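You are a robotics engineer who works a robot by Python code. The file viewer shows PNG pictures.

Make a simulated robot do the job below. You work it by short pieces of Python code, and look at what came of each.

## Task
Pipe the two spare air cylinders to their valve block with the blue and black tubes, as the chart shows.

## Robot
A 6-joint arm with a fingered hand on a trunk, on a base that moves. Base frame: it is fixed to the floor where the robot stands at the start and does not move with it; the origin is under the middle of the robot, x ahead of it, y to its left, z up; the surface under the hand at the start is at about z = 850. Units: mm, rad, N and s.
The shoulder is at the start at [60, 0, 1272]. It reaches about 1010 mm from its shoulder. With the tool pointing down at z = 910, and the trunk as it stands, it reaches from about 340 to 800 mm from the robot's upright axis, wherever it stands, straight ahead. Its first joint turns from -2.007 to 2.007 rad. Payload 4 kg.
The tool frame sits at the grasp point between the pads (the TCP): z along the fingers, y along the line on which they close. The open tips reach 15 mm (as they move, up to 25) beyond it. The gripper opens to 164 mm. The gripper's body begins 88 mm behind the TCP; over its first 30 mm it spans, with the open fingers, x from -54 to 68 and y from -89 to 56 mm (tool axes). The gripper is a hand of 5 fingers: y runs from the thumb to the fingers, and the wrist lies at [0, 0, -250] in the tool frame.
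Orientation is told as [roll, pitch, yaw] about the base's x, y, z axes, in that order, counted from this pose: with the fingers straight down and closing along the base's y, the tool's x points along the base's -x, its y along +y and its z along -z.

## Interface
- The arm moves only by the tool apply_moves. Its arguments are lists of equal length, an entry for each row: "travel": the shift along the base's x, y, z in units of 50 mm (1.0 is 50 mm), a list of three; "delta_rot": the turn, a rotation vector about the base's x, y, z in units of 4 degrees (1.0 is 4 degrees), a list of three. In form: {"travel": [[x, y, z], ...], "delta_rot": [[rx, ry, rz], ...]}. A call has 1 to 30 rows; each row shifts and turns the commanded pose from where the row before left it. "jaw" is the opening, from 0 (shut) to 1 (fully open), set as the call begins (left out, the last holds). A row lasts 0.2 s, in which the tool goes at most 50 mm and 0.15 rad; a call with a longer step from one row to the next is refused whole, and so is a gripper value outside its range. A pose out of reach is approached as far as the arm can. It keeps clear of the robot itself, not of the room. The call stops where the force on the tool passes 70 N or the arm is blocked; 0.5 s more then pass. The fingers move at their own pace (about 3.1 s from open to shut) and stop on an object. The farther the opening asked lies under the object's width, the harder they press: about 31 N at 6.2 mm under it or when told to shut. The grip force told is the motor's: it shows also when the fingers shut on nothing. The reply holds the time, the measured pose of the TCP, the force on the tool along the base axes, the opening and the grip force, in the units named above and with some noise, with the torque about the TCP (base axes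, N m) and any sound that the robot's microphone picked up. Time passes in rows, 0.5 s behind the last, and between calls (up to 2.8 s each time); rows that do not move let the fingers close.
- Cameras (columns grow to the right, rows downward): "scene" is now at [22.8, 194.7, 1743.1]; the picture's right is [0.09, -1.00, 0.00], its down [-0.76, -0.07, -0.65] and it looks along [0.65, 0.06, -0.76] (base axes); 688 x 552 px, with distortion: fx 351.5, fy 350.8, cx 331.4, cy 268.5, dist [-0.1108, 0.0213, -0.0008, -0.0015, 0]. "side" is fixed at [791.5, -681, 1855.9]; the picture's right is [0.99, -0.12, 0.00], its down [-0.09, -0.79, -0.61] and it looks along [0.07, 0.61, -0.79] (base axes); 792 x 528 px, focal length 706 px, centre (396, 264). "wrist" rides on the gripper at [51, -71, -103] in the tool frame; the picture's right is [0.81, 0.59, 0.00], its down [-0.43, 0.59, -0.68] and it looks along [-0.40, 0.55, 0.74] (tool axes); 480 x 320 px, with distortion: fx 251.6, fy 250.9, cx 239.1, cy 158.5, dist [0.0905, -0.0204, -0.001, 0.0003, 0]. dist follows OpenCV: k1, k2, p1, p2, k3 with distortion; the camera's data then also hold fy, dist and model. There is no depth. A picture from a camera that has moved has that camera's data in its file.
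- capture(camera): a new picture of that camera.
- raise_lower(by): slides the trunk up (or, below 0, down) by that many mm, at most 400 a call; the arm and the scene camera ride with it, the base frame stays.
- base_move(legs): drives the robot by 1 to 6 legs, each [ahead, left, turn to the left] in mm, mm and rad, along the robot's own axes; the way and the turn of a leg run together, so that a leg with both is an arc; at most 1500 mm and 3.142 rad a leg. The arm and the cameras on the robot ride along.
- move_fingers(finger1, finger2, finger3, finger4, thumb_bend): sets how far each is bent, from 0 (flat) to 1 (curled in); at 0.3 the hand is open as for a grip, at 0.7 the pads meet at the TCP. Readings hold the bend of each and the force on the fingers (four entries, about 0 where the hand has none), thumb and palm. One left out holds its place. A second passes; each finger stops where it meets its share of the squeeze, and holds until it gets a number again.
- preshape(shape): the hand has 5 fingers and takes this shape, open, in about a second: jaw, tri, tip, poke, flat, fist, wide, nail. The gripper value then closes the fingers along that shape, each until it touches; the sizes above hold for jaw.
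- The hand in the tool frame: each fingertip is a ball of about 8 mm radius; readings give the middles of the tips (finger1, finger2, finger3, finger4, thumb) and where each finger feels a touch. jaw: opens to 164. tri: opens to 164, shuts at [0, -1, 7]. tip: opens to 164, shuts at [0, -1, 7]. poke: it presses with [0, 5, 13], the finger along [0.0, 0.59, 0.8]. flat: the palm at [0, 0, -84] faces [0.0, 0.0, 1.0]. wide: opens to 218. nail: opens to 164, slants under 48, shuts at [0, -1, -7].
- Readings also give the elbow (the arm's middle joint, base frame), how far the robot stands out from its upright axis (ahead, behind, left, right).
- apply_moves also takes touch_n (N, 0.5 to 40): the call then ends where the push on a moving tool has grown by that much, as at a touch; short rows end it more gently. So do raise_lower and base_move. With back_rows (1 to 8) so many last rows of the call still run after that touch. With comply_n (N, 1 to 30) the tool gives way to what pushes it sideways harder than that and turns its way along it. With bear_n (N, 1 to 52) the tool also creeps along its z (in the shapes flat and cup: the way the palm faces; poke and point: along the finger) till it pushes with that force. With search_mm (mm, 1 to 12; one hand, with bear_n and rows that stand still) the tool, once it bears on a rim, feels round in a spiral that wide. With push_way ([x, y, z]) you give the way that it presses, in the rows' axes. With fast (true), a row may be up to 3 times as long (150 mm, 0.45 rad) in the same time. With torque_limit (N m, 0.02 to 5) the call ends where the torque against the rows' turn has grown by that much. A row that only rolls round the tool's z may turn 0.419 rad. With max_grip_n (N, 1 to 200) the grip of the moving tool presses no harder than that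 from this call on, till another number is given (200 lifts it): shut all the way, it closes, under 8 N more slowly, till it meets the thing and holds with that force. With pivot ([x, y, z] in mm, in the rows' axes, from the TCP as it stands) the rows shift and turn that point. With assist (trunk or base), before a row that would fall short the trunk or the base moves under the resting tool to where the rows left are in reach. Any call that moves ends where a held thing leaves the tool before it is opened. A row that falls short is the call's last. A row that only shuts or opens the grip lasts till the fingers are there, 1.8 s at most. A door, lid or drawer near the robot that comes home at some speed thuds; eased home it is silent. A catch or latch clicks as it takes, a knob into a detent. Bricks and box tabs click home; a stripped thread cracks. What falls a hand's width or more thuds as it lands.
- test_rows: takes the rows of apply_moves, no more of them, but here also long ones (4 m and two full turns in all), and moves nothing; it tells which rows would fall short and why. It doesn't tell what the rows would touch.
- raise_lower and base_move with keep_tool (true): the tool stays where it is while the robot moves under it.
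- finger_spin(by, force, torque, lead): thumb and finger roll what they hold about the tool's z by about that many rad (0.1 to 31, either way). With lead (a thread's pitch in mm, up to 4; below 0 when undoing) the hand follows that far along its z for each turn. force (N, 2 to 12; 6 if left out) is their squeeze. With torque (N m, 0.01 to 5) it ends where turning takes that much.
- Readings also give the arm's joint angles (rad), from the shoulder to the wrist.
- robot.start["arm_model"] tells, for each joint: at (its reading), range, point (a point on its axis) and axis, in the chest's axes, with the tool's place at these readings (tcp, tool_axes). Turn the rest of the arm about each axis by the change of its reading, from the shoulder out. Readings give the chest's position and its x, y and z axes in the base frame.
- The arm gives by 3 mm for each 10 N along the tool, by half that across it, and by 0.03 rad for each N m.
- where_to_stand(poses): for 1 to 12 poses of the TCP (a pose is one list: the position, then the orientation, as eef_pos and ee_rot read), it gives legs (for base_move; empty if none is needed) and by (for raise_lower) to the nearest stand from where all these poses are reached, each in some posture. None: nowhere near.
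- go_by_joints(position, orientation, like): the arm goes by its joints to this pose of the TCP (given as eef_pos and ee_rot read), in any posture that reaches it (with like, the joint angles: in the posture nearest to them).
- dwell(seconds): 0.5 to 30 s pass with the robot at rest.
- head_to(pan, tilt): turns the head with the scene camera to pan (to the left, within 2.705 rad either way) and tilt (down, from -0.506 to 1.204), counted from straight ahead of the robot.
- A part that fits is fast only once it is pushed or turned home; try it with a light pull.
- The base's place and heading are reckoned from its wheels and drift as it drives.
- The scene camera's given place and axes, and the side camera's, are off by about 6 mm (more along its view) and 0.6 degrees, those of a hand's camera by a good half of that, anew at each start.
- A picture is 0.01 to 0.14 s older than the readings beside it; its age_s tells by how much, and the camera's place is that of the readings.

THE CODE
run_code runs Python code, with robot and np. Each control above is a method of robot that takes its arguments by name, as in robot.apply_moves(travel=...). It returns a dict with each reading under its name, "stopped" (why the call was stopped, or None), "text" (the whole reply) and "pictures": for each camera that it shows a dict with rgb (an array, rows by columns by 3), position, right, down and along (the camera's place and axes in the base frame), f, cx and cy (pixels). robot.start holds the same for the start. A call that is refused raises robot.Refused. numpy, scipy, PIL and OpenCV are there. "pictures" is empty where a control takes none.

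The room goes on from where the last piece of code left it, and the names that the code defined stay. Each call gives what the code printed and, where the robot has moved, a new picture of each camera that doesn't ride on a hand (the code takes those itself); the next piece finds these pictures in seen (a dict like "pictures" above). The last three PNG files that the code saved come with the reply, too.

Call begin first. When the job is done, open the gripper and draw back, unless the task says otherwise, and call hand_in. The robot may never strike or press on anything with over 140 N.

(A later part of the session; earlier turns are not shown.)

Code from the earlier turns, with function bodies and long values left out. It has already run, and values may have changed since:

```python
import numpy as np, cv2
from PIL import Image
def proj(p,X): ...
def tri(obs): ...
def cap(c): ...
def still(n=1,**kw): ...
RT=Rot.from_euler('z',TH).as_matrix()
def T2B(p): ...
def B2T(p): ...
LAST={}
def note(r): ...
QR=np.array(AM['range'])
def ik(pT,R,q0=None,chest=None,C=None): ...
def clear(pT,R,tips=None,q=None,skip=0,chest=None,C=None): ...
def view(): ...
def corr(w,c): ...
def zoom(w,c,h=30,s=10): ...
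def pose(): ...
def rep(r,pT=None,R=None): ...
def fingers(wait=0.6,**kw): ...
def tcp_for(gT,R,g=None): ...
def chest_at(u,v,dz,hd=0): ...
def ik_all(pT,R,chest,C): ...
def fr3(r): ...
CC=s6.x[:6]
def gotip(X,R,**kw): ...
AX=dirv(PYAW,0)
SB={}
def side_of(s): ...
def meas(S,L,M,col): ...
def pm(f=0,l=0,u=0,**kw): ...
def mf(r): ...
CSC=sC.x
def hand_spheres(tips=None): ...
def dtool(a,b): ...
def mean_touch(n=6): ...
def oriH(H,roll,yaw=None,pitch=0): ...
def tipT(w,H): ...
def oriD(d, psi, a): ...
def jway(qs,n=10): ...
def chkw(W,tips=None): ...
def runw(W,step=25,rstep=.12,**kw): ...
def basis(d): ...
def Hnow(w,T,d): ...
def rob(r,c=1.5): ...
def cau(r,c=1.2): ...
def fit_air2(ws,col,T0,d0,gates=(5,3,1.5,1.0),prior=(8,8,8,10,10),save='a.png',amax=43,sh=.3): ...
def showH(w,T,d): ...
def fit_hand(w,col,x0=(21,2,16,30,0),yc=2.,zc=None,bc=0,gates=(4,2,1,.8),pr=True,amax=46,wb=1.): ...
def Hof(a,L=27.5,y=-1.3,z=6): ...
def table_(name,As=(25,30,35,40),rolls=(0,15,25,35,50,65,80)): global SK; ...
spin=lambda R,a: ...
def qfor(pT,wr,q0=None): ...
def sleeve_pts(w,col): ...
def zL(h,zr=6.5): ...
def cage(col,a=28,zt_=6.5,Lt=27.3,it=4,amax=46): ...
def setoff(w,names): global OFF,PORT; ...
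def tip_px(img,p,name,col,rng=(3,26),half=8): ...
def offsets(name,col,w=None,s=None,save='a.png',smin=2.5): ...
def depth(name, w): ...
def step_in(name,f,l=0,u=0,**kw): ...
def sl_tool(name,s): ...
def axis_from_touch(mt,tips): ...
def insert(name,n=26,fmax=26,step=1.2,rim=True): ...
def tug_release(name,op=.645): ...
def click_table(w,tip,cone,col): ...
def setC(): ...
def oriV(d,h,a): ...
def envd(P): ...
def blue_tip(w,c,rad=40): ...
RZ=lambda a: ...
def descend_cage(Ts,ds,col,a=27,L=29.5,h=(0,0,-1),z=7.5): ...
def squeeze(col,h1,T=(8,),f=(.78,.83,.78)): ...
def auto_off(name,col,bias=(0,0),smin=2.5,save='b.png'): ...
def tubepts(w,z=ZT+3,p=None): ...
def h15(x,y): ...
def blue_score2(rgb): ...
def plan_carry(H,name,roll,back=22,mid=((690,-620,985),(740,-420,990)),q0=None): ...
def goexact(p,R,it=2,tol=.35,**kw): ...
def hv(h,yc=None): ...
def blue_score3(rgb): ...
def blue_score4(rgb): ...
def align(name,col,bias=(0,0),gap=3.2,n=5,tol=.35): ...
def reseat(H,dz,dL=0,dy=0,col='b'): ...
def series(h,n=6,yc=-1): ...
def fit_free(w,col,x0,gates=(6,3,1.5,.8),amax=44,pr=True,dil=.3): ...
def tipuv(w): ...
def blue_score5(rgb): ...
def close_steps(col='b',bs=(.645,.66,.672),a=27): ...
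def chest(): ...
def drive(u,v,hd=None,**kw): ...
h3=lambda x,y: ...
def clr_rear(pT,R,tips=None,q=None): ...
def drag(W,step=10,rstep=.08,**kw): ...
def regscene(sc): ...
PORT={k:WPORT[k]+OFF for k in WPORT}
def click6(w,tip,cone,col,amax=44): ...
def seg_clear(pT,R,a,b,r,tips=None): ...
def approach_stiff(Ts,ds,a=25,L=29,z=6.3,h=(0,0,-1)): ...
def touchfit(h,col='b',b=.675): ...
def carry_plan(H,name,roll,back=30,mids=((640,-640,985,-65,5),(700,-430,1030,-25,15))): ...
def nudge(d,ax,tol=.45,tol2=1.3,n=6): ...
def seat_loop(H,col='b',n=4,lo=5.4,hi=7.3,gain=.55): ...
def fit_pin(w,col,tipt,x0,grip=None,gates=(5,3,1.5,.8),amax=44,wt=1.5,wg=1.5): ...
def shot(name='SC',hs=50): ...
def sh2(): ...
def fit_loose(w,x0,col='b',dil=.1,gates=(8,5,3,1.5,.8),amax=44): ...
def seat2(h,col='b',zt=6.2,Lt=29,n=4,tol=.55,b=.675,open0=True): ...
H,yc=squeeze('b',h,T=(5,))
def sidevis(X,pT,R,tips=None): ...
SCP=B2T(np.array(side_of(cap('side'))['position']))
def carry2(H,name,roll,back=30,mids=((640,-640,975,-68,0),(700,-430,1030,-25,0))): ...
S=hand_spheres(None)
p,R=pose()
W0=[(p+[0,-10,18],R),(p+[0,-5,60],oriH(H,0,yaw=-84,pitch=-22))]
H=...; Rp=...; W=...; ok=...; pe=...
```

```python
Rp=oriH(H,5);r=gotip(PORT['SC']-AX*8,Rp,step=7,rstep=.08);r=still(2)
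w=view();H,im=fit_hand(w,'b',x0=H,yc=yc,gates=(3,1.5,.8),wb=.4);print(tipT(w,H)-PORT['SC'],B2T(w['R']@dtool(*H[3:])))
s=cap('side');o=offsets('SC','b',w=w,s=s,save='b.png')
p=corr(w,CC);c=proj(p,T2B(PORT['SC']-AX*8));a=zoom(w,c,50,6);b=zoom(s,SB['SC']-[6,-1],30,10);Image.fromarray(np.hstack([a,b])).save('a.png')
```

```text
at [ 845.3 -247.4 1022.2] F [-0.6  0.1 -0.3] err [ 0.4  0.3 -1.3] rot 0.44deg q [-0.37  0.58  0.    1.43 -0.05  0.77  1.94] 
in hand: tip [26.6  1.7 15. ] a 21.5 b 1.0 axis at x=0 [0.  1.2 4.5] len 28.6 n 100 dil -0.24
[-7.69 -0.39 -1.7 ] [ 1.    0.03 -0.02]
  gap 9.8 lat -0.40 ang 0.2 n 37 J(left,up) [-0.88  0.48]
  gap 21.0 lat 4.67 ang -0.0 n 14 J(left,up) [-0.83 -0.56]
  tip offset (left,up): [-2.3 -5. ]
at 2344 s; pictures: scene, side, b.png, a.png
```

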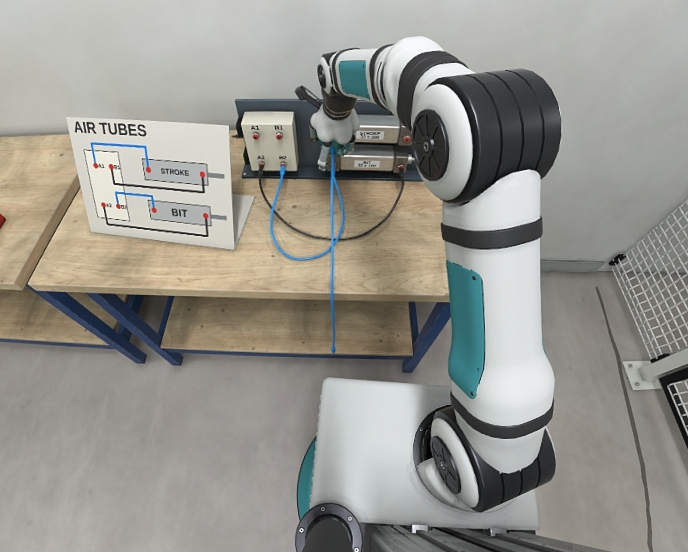

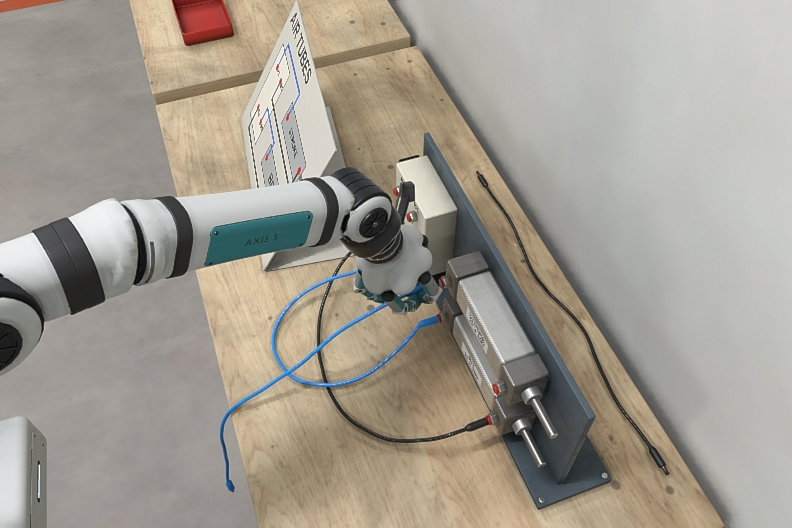

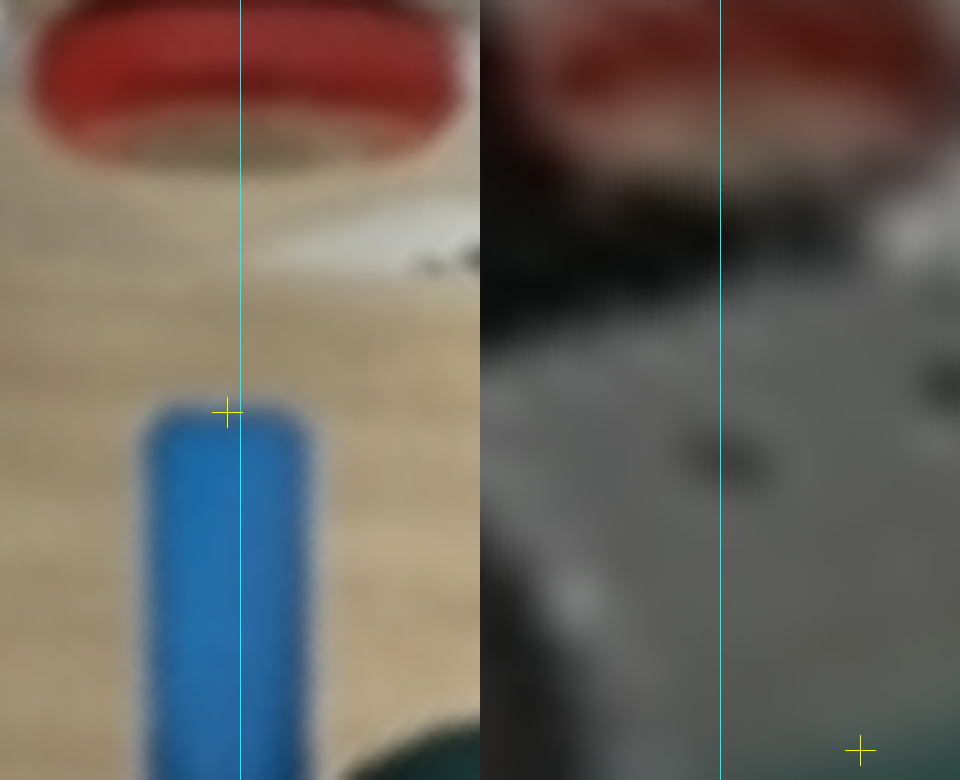

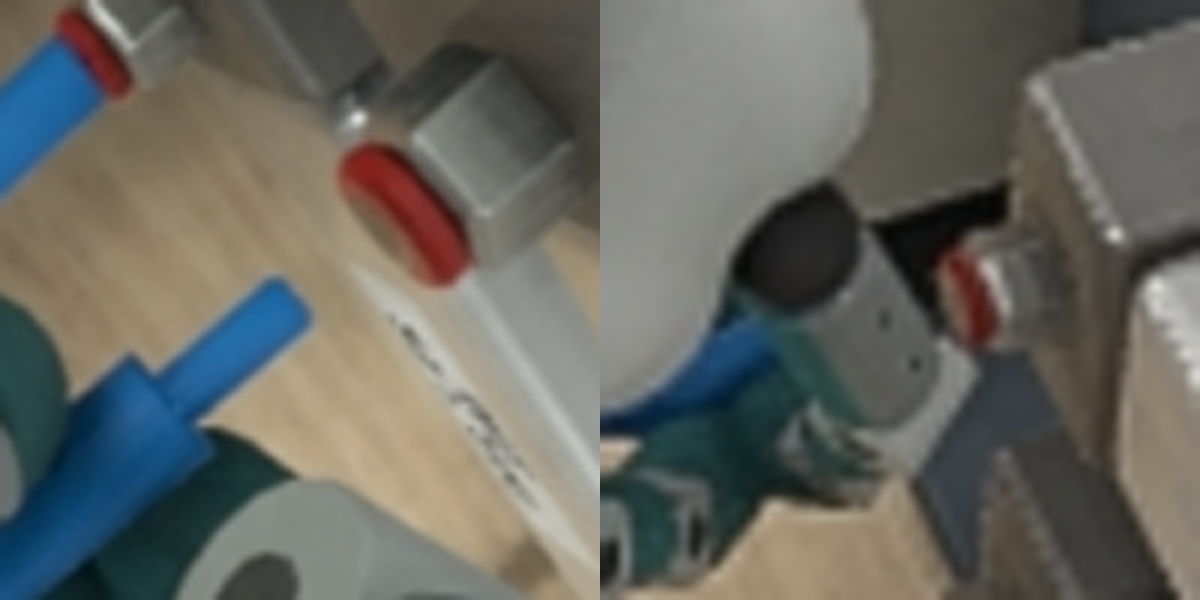

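```python
def wlat(name,col,w=None,save='b.png'):
    w=w or view();S,L,M,vis,J,Ja=tip_px(w['rgb'],corr(w,CC),name,col);M=M.copy();M[S<2.5]=np.median(M[(S>3)&(S<8)][:,np.r_[0:15,-15:0]]);m=meas(S,L,M,col)
    v=cv2.resize(vis,(480,780),interpolation=cv2.INTER_CUBIC);cv2.line(v,(240,0),(240,780),(0,255,255),1);Image.fromarray(v[:600]).save(save)
    return m,J,w
def walign(name,col,yc,bias=.15,gap=4.2,n=5,du=0.):
    global H
    for i in range(n):
        m,J,w=wlat(name,col);H,_=fit_hand(w,col,x0=H,yc=yc,gates=(2,1.2,.8),wb=.4,pr=False)
        e=tipT(w,H)-PORT[name];u=e[2]-du;l=(m[1]-bias-J[1]*u)/J[0];print('gap %.1f lat %.2f ang %.1f'%m[:3],'l %.2f u %.2f'%(l,u),'model',e.round(1),'a %.1f z %.1f'%(H[3],zL(H)[0]))
        if abs(m[1]-bias)<.35 and abs(u)<.6 and m[0]<gap+1.2: return True
        k=.9 if np.hypot(l,u)>1 else .7;pm(np.clip(m[0]-gap,0,3.5),-l*k,-u*k,hold=3,quiet=True)
    return False
ok=walign('SC','b',yc);print(ok)
if ok: ok=insert('SC',n=28);print(ok)
```

```text
gap 9.8 lat -0.42 ang 0.1 l -0.17 u -1.49 model [-7.7 -0.3 -1.5] a 21.1 z 4.6
gap 5.8 lat 0.97 ang 0.5 l 0.21 u 2.12 model [-5.2  0.1  2.1] a 21.4 z 4.5
gap 4.5 lat -0.09 ang 0.0 l -0.01 u -0.51 model [-3.   1.2 -0.5] a 21.7 z 4.6
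True
f 1.2 depth -2.5 F [-0.5  0.2 -0.2] ff [0.0, 9.4, 8.9, 0.0, 14.6]  
      Fy -0.2 Fperp 0.2 touch z-tip z [0.7, -1.8, -0.3]
f 1.2 depth -1.3 F [-0.6 -0.  -0.3] ff [0.0, 9.3, 8.7, 0.1, 14.7]  
      Fy 0.0 Fperp 0.3 touch z-tip z [1.1, -1.9, 0.6]
f 1.2 depth -1.1 F [-0.5 -0.6 -0.2] ff [0.0, 9.5, 8.8, 0.0, 14.7]  
      Fy 0.6 Fperp 0.1 touch z-tip z [1.1, -1.5, 0.2]
f 1.2 depth 0.5 F [-0.2 -0.2 -0.9] ff [0.1, 9.5, 8.9, 0.0, 14.7]  
      Fy 0.3 Fperp 0.9 touch z-tip z [0.8, -2.2, 0.4]
f 1.2 depth 1.6 F [-0.9 -0.6 -1.3] ff [0.0, 9.7, 8.8, 0.0, 14.6]  
      Fy 0.7 Fperp 1.2 touch z-tip z [1.5, -1.7, 0.7]
f 1.2 depth 3.0 F [-2.7 -0.5 -0.9] ff [0.0, 10.1, 9.0, 0.1, 14.8]  
      Fy 0.6 Fperp 0.9 touch z-tip z [0.8, -1.7, 0.5]
f 1.2 depth 3.4 F [-3.3 -0.5 -0.3] ff [0.1, 10.0, 9.0, 0.0, 15.0]  
      Fy 0.5 Fperp 0.3 touch z-tip z [1.6, -1.7, 0.5]
f 1.2 depth 4.1 F [-4.4  0.5 -0.7] ff [0.1, 9.5, 9.1, 0.1, 15.4]  
      Fy -0.5 Fperp 0.7 touch z-tip z [1.4, -1.4, 0.1]
f 1.2 depth 6.5 F [-5.4  0.5 -1.1] ff [0.0, 9.7, 9.1, 0.0, 15.9]  
      Fy -0.4 Fperp 1.1 touch z-tip z [0.7, -2.0, 0.2]
f 1.2 depth 7.5 F [-4.5  0.9 -1. ] ff [0.1, 9.5, 9.0, 0.1, 16.0]  
      Fy -0.8 Fperp 1.1 touch z-tip z [0.6, -1.3, 0.0]
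f 1.2 depth 7.5 F [-4.5  0.3 -0.8] ff [0.0, 10.0, 9.0, 0.1, 15.6]  
      Fy -0.3 Fperp 0.8 touch z-tip z [0.8, -1.4, -1.4]
f 1.2 depth 8.2 F [-8.   0.5 -0.6] ff [0.0, 9.8, 9.0, 0.0, 16.1]  
      Fy -0.5 Fperp 0.6 touch z-tip z [0.0, -2.6, 0.4]
f 1.2 depth 9.0 F [-10.5   0.7  -0.1] ff [0.1, 10.0, 9.1, 0.0, 16.5]  
      Fy -0.8 Fperp 0.2 touch z-tip z [-0.4, -1.6, -0.5]
f 1.2 depth 9.3 F [-11.6   0.8   0.8] ff [0.0, 10.2, 9.0, 0.1, 16.5]  
      Fy -0.9 Fperp -0.7 touch z-tip z [-0.2, -1.4, -0.7]
f 1.2 depth 11.4 F [-11.8   0.2  -0.7] ff [0.0, 10.7, 8.2, 0.0, 15.5]  
      Fy -0.2 Fperp 0.7 touch z-tip z [0.6, -3.0, -1.4]
f 1.2 depth 12.0 F [-11.8   0.6  -0.5] ff [0.0, 10.8, 8.1, 0.0, 15.5]  
      Fy -0.6 Fperp 0.5 touch z-tip z [1.0, -2.9, -1.0]
f 1.2 depth 13.4 F [-12.8   1.1  -0.6] ff [0.0, 11.2, 8.1, 0.0, 15.3]  
      Fy -1.1 Fperp 0.7 touch z-tip z [0.2, -3.5, -1.5]
f 1.2 depth 14.2 F [-13.5   0.5  -0.7] ff [0.0, 11.5, 8.1, 0.0, 15.1]  
      Fy -0.5 Fperp 0.7 touch z-tip z [-0.3, -2.9, -1.5]
f 1.2 depth 15.3 F [-13.6   0.5  -0.4] ff [0.0, 11.6, 8.0, 0.0, 15.0]  
      Fy -0.6 Fperp 0.4 touch z-tip z [0.2, -2.9, -1.3]
f 1.2 depth 18.8 F [-12.    0.6  -3.1] ff [0.0, 10.7, 0.0, 0.1, 11.9]  
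      Fy -0.4 Fperp 3.1 touch z-tip z [-0.3, None, -3.2]
False
at 2368 s; pictures: scene, side, b.png, a.png
```

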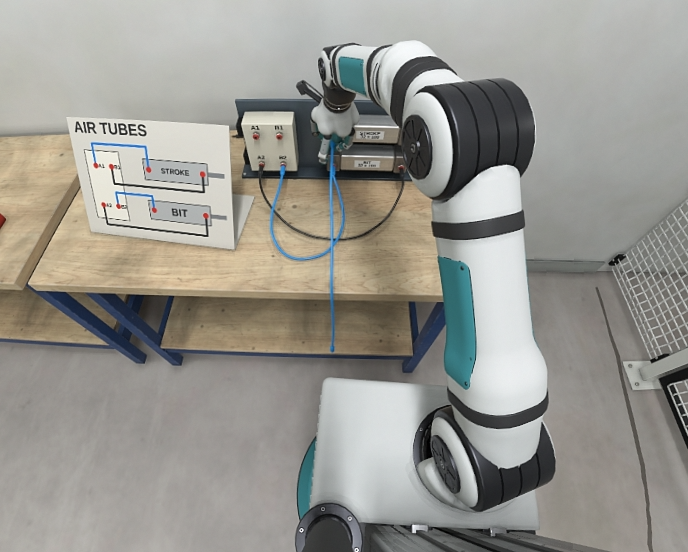

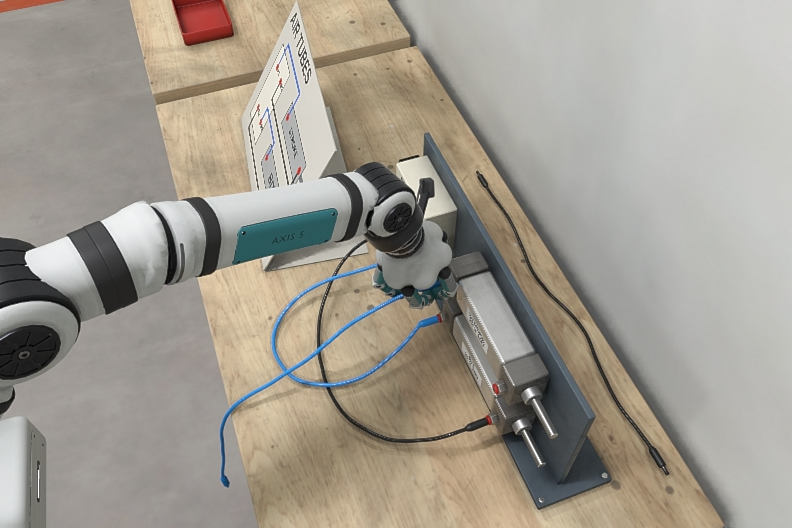

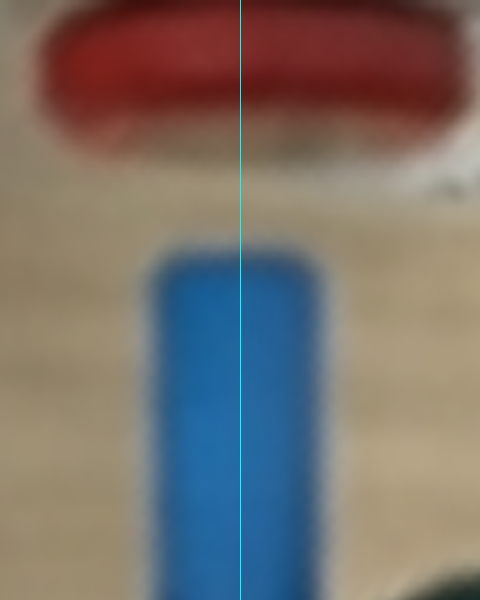

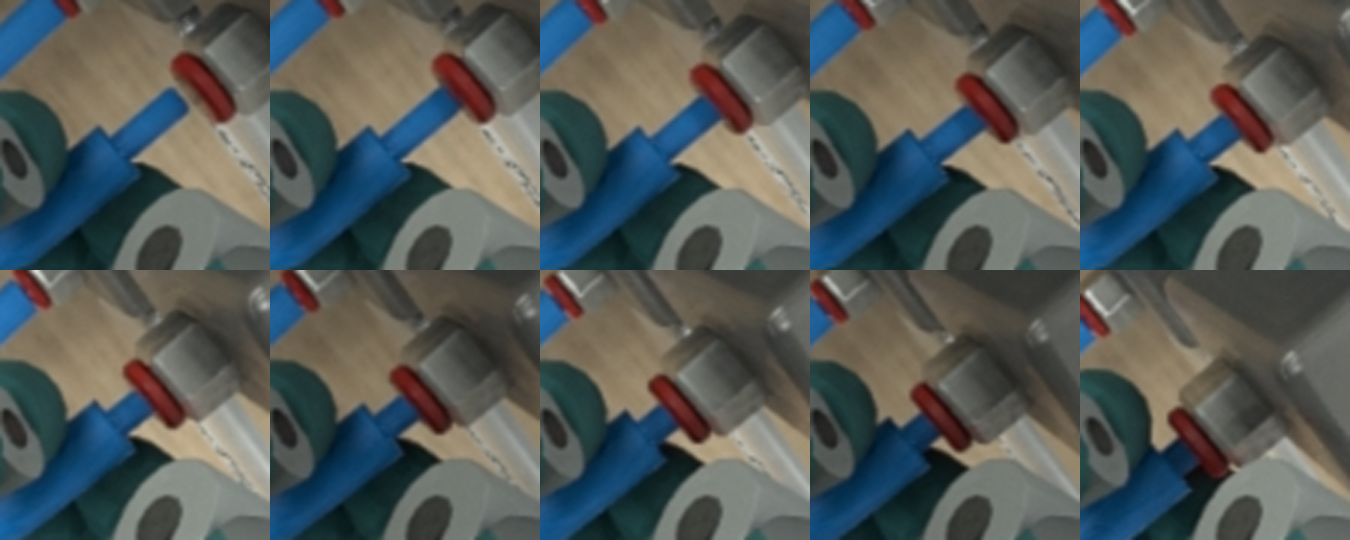

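```python
pm(-2.5,hold=2,quiet=True);print(mf(LAST))
r=fingers(finger2=.645,finger3=.645,thumb_bend=.64,wait=1.2);fr3(r)
H=Hof(21,31,-1.5,6.2);Rp=oriH(H,5)
r=gotip(PORT['SC']+AX*9.5,Rp,step=3,touch_n=4);still(3)
w=view();h0=Hnow(w,PORT['SC']+AX*9.5,AX);print('pred',h0.round(1),zL(h0))
h,im=fit_hand(w,'b',x0=h0,yc=-1.5,gates=(5,3,1.5,.8));Image.fromarray(im).save('a.png');print(tipT(w,h)-PORT['SC'],B2T(w['R']@dtool(*h[3:])))
Image.fromarray(w['rgb']).resize((960,640),Image.LANCZOS).save('b.png')
```

```text
[-5.5  0.7 -4. ]
open 47.7 grip 0.1 tips [[12.0, 16.9, 5.9], [-12.8, 15.7, 6.8], [-0.8, -19.8, 5.9]] ff [0.1, 0.1, 0.0, 0.0, 0.0, 0.1] F [-0.1  0.   0.5] []
at [ 860.1 -252.  1023.5] F [-0.8  0.2 -0.2] err [ 0.6 -2.1 -1.2] rot 0.25deg q [-0.36  0.6   0.    1.39 -0.04  0.77  1.93] 
pred [28.7 -3.8 16.2 21.2 -0.1] (np.float64(5.130232135652529), np.float64(30.278687152182883))
in hand: tip [28.7 -1.4 19.1] a 24.2 b 0.4 axis at x=0 [ 0.  -1.6  6.2] len 31.5 n 142 dil -0.38
[10.61 -1.73 -2.84] [ 1.    0.04 -0.05]
at 2373 s; pictures: scene, side, a.png, b.png
```

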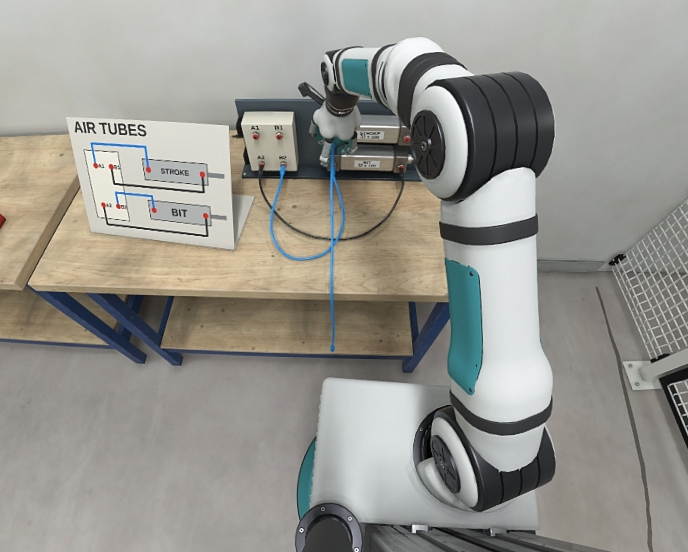

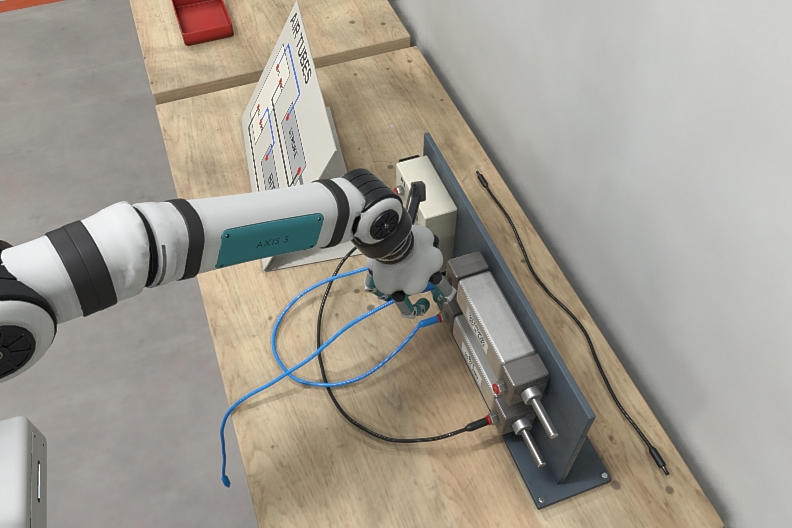

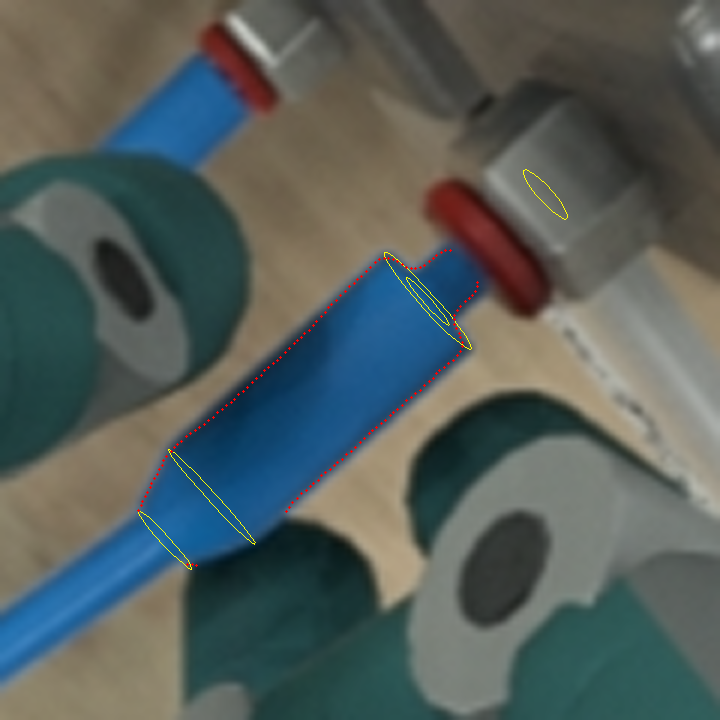

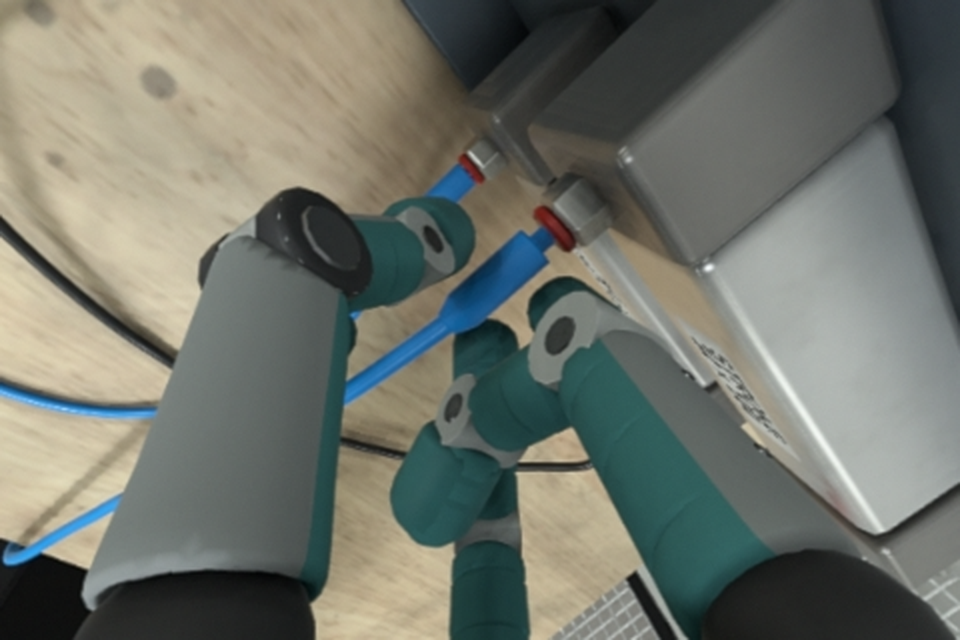

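```python
R=pose()[1];a=np.radians(21);perp=B2T(R@np.array([-np.sin(a),0,np.cos(a)]));p0=pose()[0]
nudge(-perp*2.6-B2T(R[:,1])*1.7+AX*.5,perp,tol=.5,tol2=1.2,n=4);print(R.T@T2B(pose()[0]-p0))
fingers(finger2=.665,finger3=.665,thumb_bend=.665,wait=.5);h=touchfit(Hof(22,31,-1.5,6),'b',b=.677);print(zL(h),mf(LAST))
```

```text
nudge 1 left [ 0.3 -1.  -0.1]
[ 1.12 -2.72 -2.34]
[[7.7, 10.8, 5.9], [-7.5, 10.4, 5.4], [0.8, -13.5, 4.1]] [1.8, 2.9, 3.9] yc -1.4 [None, [8.0, 4.3, 7.1], [-7.5, 4.0, 4.5], None, [-0.8, -7.0, 5.0]]
in hand: tip [27.7 -1.2 18.8] a 27.0 b 0.6 axis at x=0 [ 0.  -1.5  4.7] len 31.1 n 81 dil -0.35
(np.float64(4.709401666981471), np.float64(30.298803227568317)) [ 0.8 -0.5 -0.1]
at 2379 s; pictures: scene, side, a.png
```

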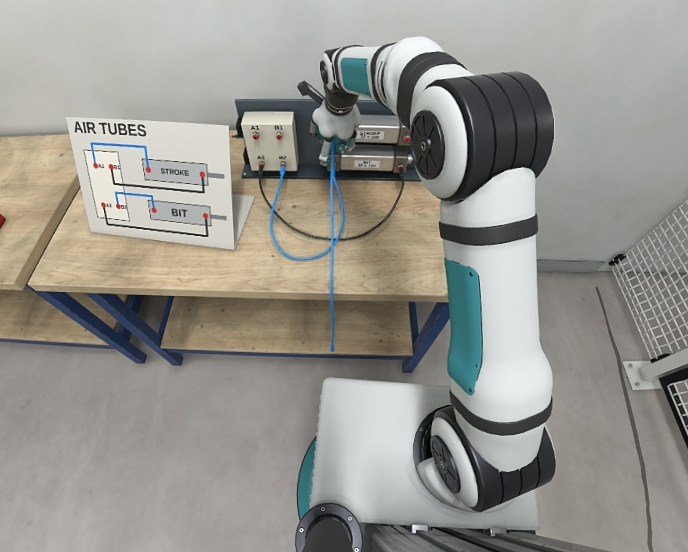

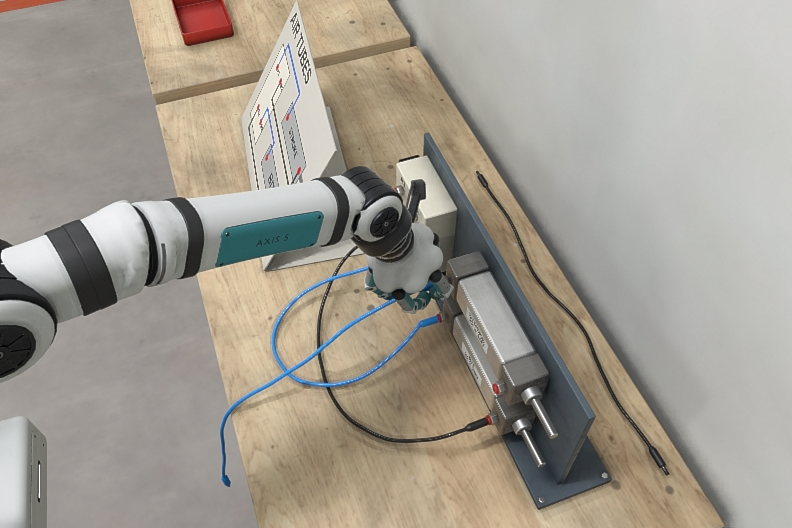

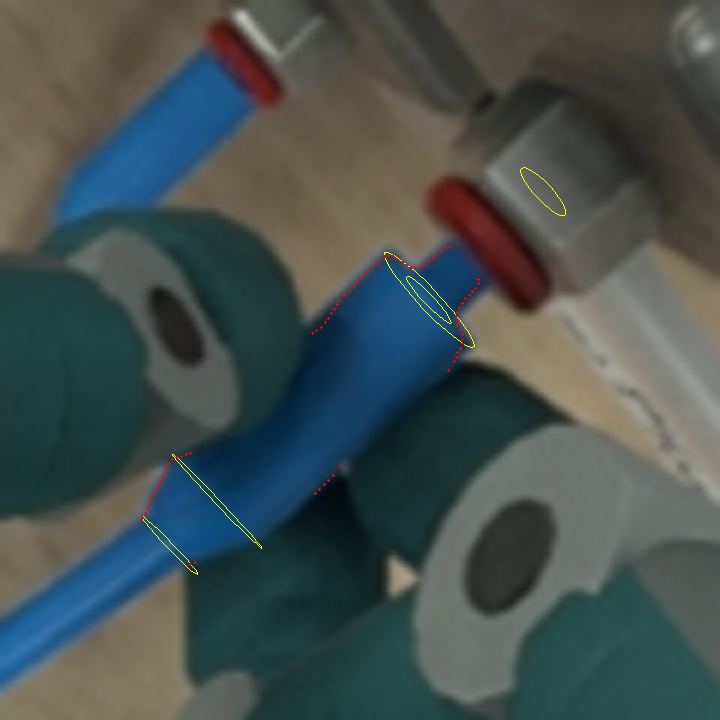

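```python
note(still(1,max_grip_n=28))
r=fingers(finger2=.78,finger3=.83,thumb_bend=.78,wait=1.0);fr3(r)
if r['finger_force']<18: r=fingers(finger2=.78,finger3=.83,thumb_bend=.78,wait=1.0);fr3(r)
mt=mean_touch(2);yc=(mt[1][1]+mt[2][1])/4+mt[4][1]/2;H,im=fit_hand(view(),'b',x0=h,yc=yc,gates=(3,1.5,.8),wb=.4);print(mf(LAST))
ok=insert('SC',n=14,rim=False,step=1.4);print(ok)
```

```text
open 43.2 grip 17.7 tips [[7.0, 12.5, 7.2], [-8.0, 12.4, 7.9], [0.5, -8.9, 5.1]] ff [0.1, 9.6, 7.4, 0.1, 19.6, 0.0] F [-0.3  3.3  0.9] ['touch: [-, [6.4, 7.4, 7.6], [-7.7, 8.3, 6.5], -, [0.1, -3.9, 5.9]]']
open 43.9 grip 17.5 tips [[7.1, 12.8, 7.5], [-8.0, 12.4, 7.9], [0.5, -8.9, 5.1]] ff [0.0, 8.9, 8.1, 0.1, 19.3, 0.0] F [-0.6  3.3  1. ] ['touch: [-, [5.7, 8.5, 8.3], [-6.6, 8.5, 6.3], -, [-0.3, -3.6, 6.4]]']
in hand: tip [26.3  2.3 22.9] a 31.1 b 0.7 axis at x=0 [0.  1.9 7. ] len 30.8 n 51 dil -0.34
[-0.1  3.8  1. ]
f 1.4 depth 7.8 F [-2.3  4.4  0.4] ff [0.0, 9.0, 8.2, 0.1, 20.4]  
      Fy -4.4 Fperp -0.0 touch z-tip z [0.4, -2.2, 2.2]
f 1.4 depth 8.2 F [-5.4  3.4  0.7] ff [0.1, 9.4, 8.6, 0.0, 19.9]  
      Fy -3.4 Fperp -0.4 touch z-tip z [0.2, -2.3, 1.8]
f 1.4 depth 8.5 F [-8.   2.7  0.8] ff [0.0, 9.6, 8.8, 0.0, 20.1]  
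      Fy -2.7 Fperp -0.6 touch z-tip z [1.3, -2.4, 2.3]
f 1.4 depth 8.9 F [-10.5   2.7   1.4] ff [0.0, 9.6, 9.1, 0.0, 20.3]  
      Fy -2.8 Fperp -1.2 touch z-tip z [1.0, -1.6, 1.6]
f 1.4 depth 9.5 F [-12.5   2.3   0.9] ff [0.0, 9.9, 9.1, 0.1, 20.5]  
      Fy -2.3 Fperp -0.7 touch z-tip z [1.0, -1.5, 2.2]
f 1.4 depth 9.7 F [-13.4   2.1   1.2] ff [0.0, 10.0, 9.3, 0.0, 20.5]  
      Fy -2.2 Fperp -1.0 touch z-tip z [1.6, -1.6, 1.9]
f 1.4 depth 11.1 F [-15.    1.5   1. ] ff [0.0, 10.6, 9.3, 0.0, 20.4]  
      Fy -1.6 Fperp -0.9 touch z-tip z [1.7, -2.0, 0.8]
f 1.4 depth 12.2 F [-15.9   2.2   1.9] ff [0.1, 10.9, 9.4, 0.1, 20.5]  
      Fy -2.3 Fperp -1.7 touch z-tip z [1.4, -3.1, 1.6]
f 1.4 depth 13.3 F [-16.9   1.9   1.9] ff [0.0, 11.3, 9.6, 0.0, 20.3]  
      Fy -2.0 Fperp -1.7 touch z-tip z [2.5, -2.1, 1.1]
f 1.4 depth 17.1 F [-13.    1.7   1. ] ff [0.0, 11.4, 9.3, 0.1, 19.6]  ['heard: snap']
      Fy -1.8 Fperp -0.8 touch z-tip z [2.1, -2.4, 1.7]
True
at 2394 s; pictures: scene, side, a.png
```

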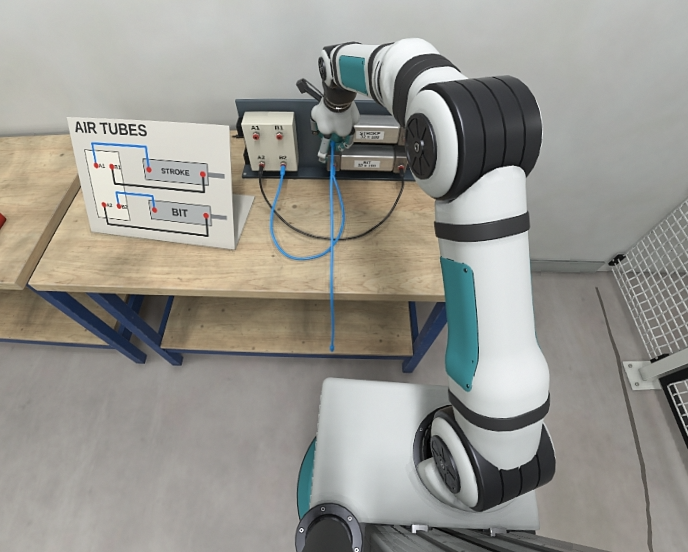

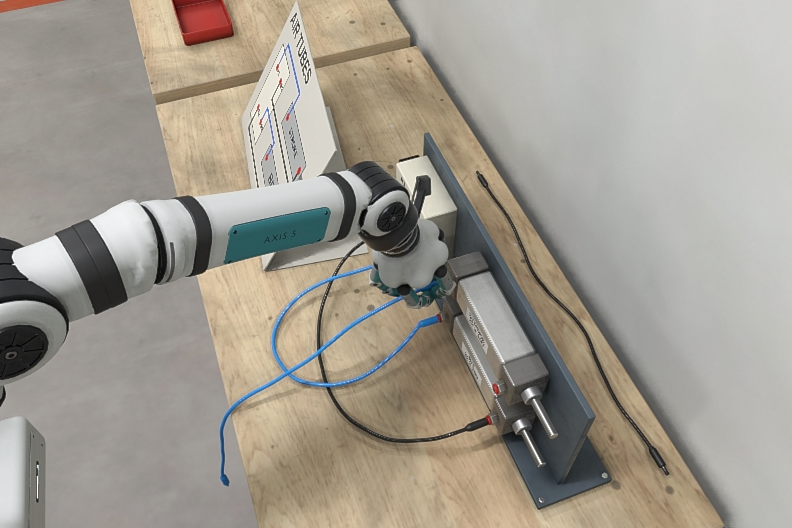

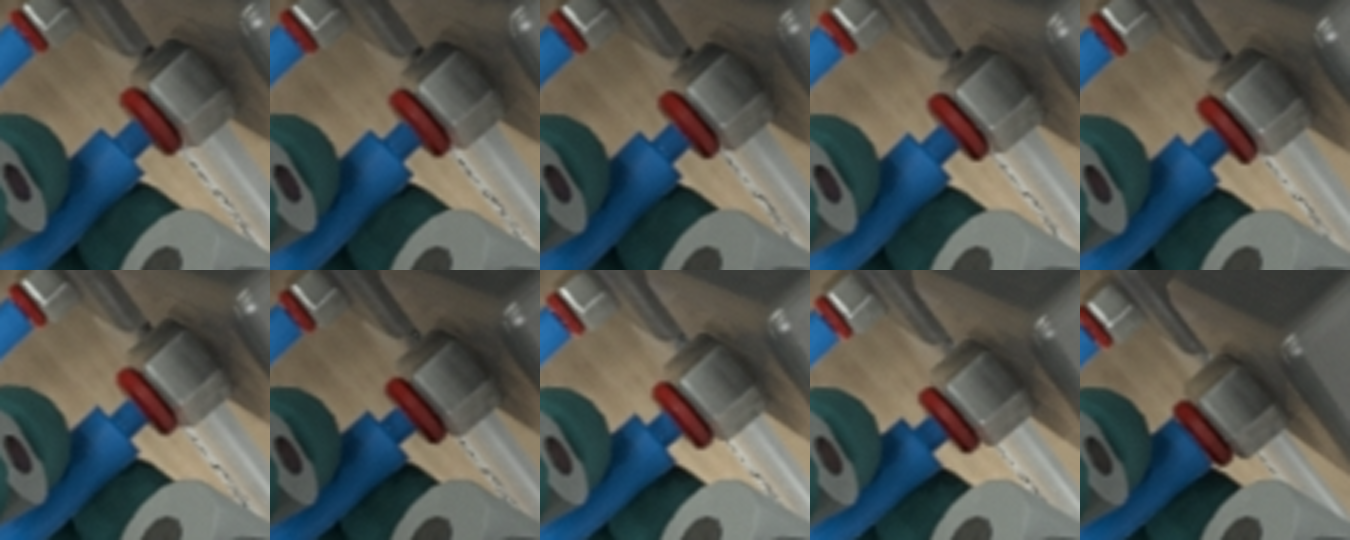

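```python
held=tug_release('SC',op=.645);print('held',held)
p,R=pose();Z=B2T(R[:,2]);W=[(p-Z*35,R),(p-Z*75-AX*50,R)]
if held:
    chkw(W,tips=LAST['fingertips']);r=runw(W,step=10,touch_n=5)
    w=view();Image.fromarray(w['rgb']).resize((960,640),Image.LANCZOS).save('b.png')
```

```text
f -3.0 depth 16.4 F [-7.   2.2  1.5] ff [0.1, 11.4, 8.7, 0.0, 19.7]  
f -1.3 depth 16.0 F [-4.5  2.3  1.5] ff [0.0, 11.5, 8.5, 0.0, 19.8]  
f -1.3 depth 15.6 F [-1.9  2.2  1.5] ff [0.0, 11.3, 8.7, 0.0, 19.4]  
f -1.3 depth 15.2 F [0.4 2.6 0.5] ff [0.0, 11.0, 8.8, 0.1, 19.4]  
f -1.3 depth 14.8 F [ 4.   1.5 -0. ] ff [0.1, 11.1, 8.9, 0.0, 18.2]  
f -1.3 depth 14.0 F [ 7.1  1.6 -0.7] ff [0.0, 10.8, 8.9, 0.0, 17.7]  
open 48.8 grip 0.0 tips [[12.3, 16.5, 6.3], [-12.6, 16.5, 6.0], [0.0, -22.4, 6.1]] ff [0.0, 0.0, 0.0, 0.1, 0.0, 0.0] F [-0.3 -0.5 -0.5] []
held True
way {'table': 153, 'panel': 10, 'fit': 85, 'chart': 160, 'wall': 302} ikerr 0.0 margin 0.58 min|q5| 0.80 qend [-0.4   0.35  0.    1.58 -0.06  0.83  1.98]
at [ 789.3 -256.2 1096.1] F [-0.8 -0.   0.4] err [ 1.3 -0.6 -0.7] rot 0.09deg q [-0.39  0.35  0.    1.58 -0.06  0.83  1.97] 
at 2408 s; pictures: scene, side, a.png, b.png
```

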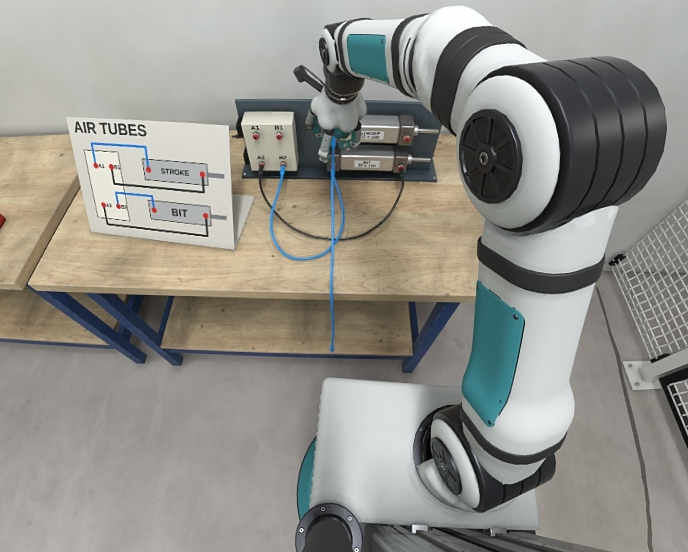

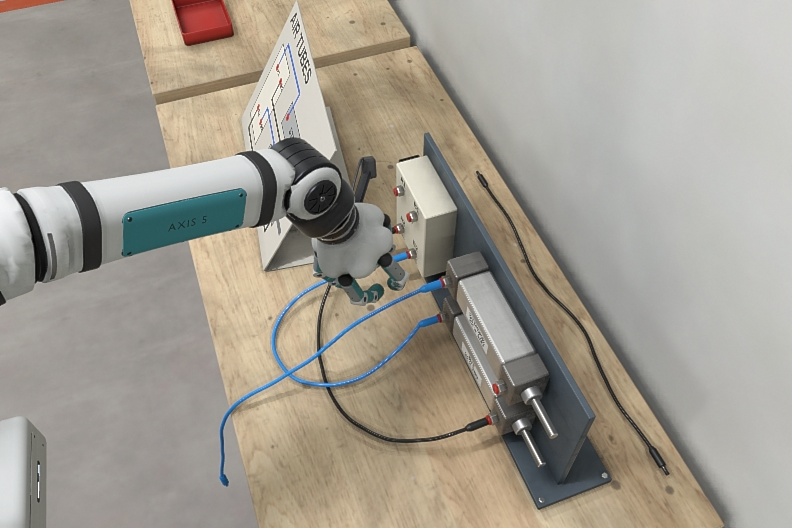

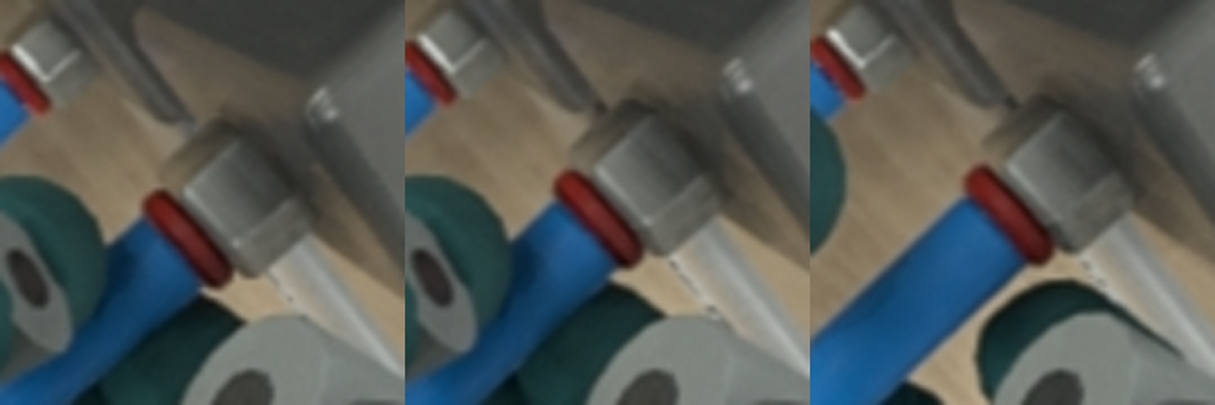

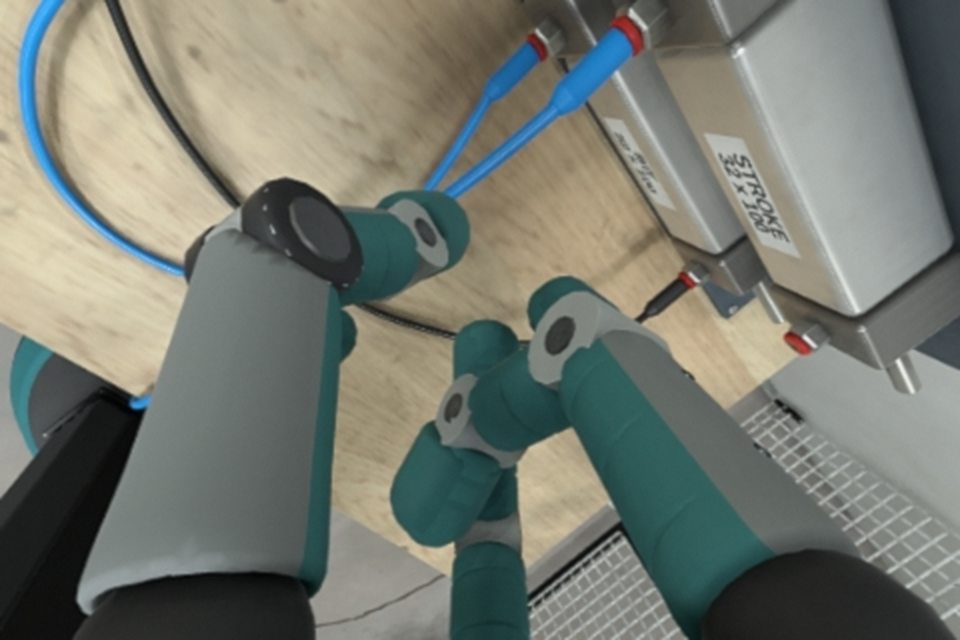

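```python
sc=cap('scene');s=cap('side')
Image.fromarray(np.hstack([zoom(sc,(332,340),30,10),zoom(s,(225,470),30,10)])).save('a.png')
print(QR)
```

```text
[[-1.95  1.95]
 [-0.31  2.71]
 [ 0.    0.  ]
 [ 0.03  2.57]
 [-2.86  2.86]
 [-1.41  1.41]
 [-3.    3.  ]]
at 2408 s; pictures: a.png
```

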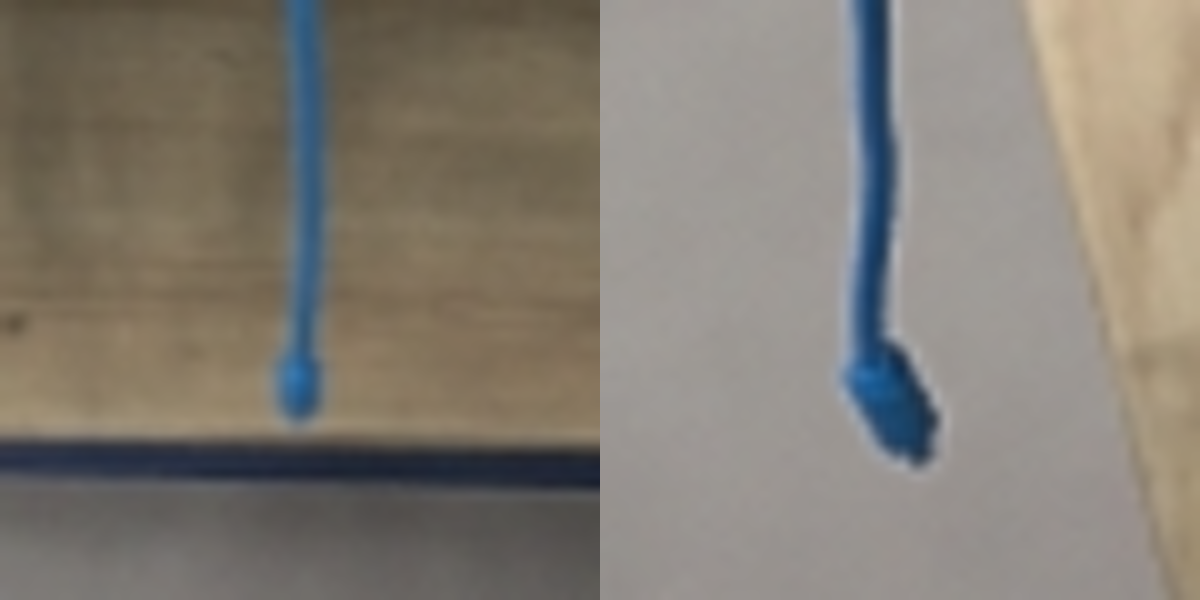

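```python
pc=corr(sc,CSC);sp=side_of(s)
Xr,e=tri([(pc,331.5,346.3),(sp,221.3,477)]);Xt,e2=tri([(pc,331.4,350.5),(sp,226.8,485.8)]);Xr=B2T(Xr);Xt=B2T(Xt);print(Xr,e,Xt,e2)
Ts=Xr-[0,0,44];ds=np.array([0,0,-1.]);print(chest(),chest_at(0,0,0))
res=[]
for a in(14,):
  for psi in(-40,-25,-10,10,25,40,55):
    R_=oriD(ds,psi,a);pg=tcp_for(Ts-ds*29,R_,np.array([0,-1.5,6.4]));c=clear(pg,R_)
    for bu in(-20,60,130):
      for bv in(-489,-400):
        for cz in(800,900,990):
            ch,C=chest_at(bu,bv,cz-1272)
            for q in ik_all(pg,R_,ch,C):
                mar=np.minimum(q-QR[:,0],QR[:,1]-q);mar[2]=9
                if mar.min()>.15 and abs(q[5])>.45: res.append((round(mar.min(),2),psi,bu,bv,cz,q.round(2).tolist(),clear(pg,R_,q=q,chest=ch,C=C)['table']))
for r_ in sorted(res,reverse=True)[:25]: print(r_)
```

```text
[ 479.09 -273.71  642.07] [0.94, 0.94] [ 480.94 -273.96  600.13] [0.39, 0.39]
(array([ 130.59, -487.82, 1118.5 ]), np.float64(-0.4447552707291553)) (array([   0.,    0., 1272.]), array([[ 0.98, -0.2 ,  0.  ],
       [ 0.2 ,  0.98,  0.  ],
       [ 0.  ,  0.  ,  1.  ]]))
at 2408 s; pictures: none, as the robot has not moved
```

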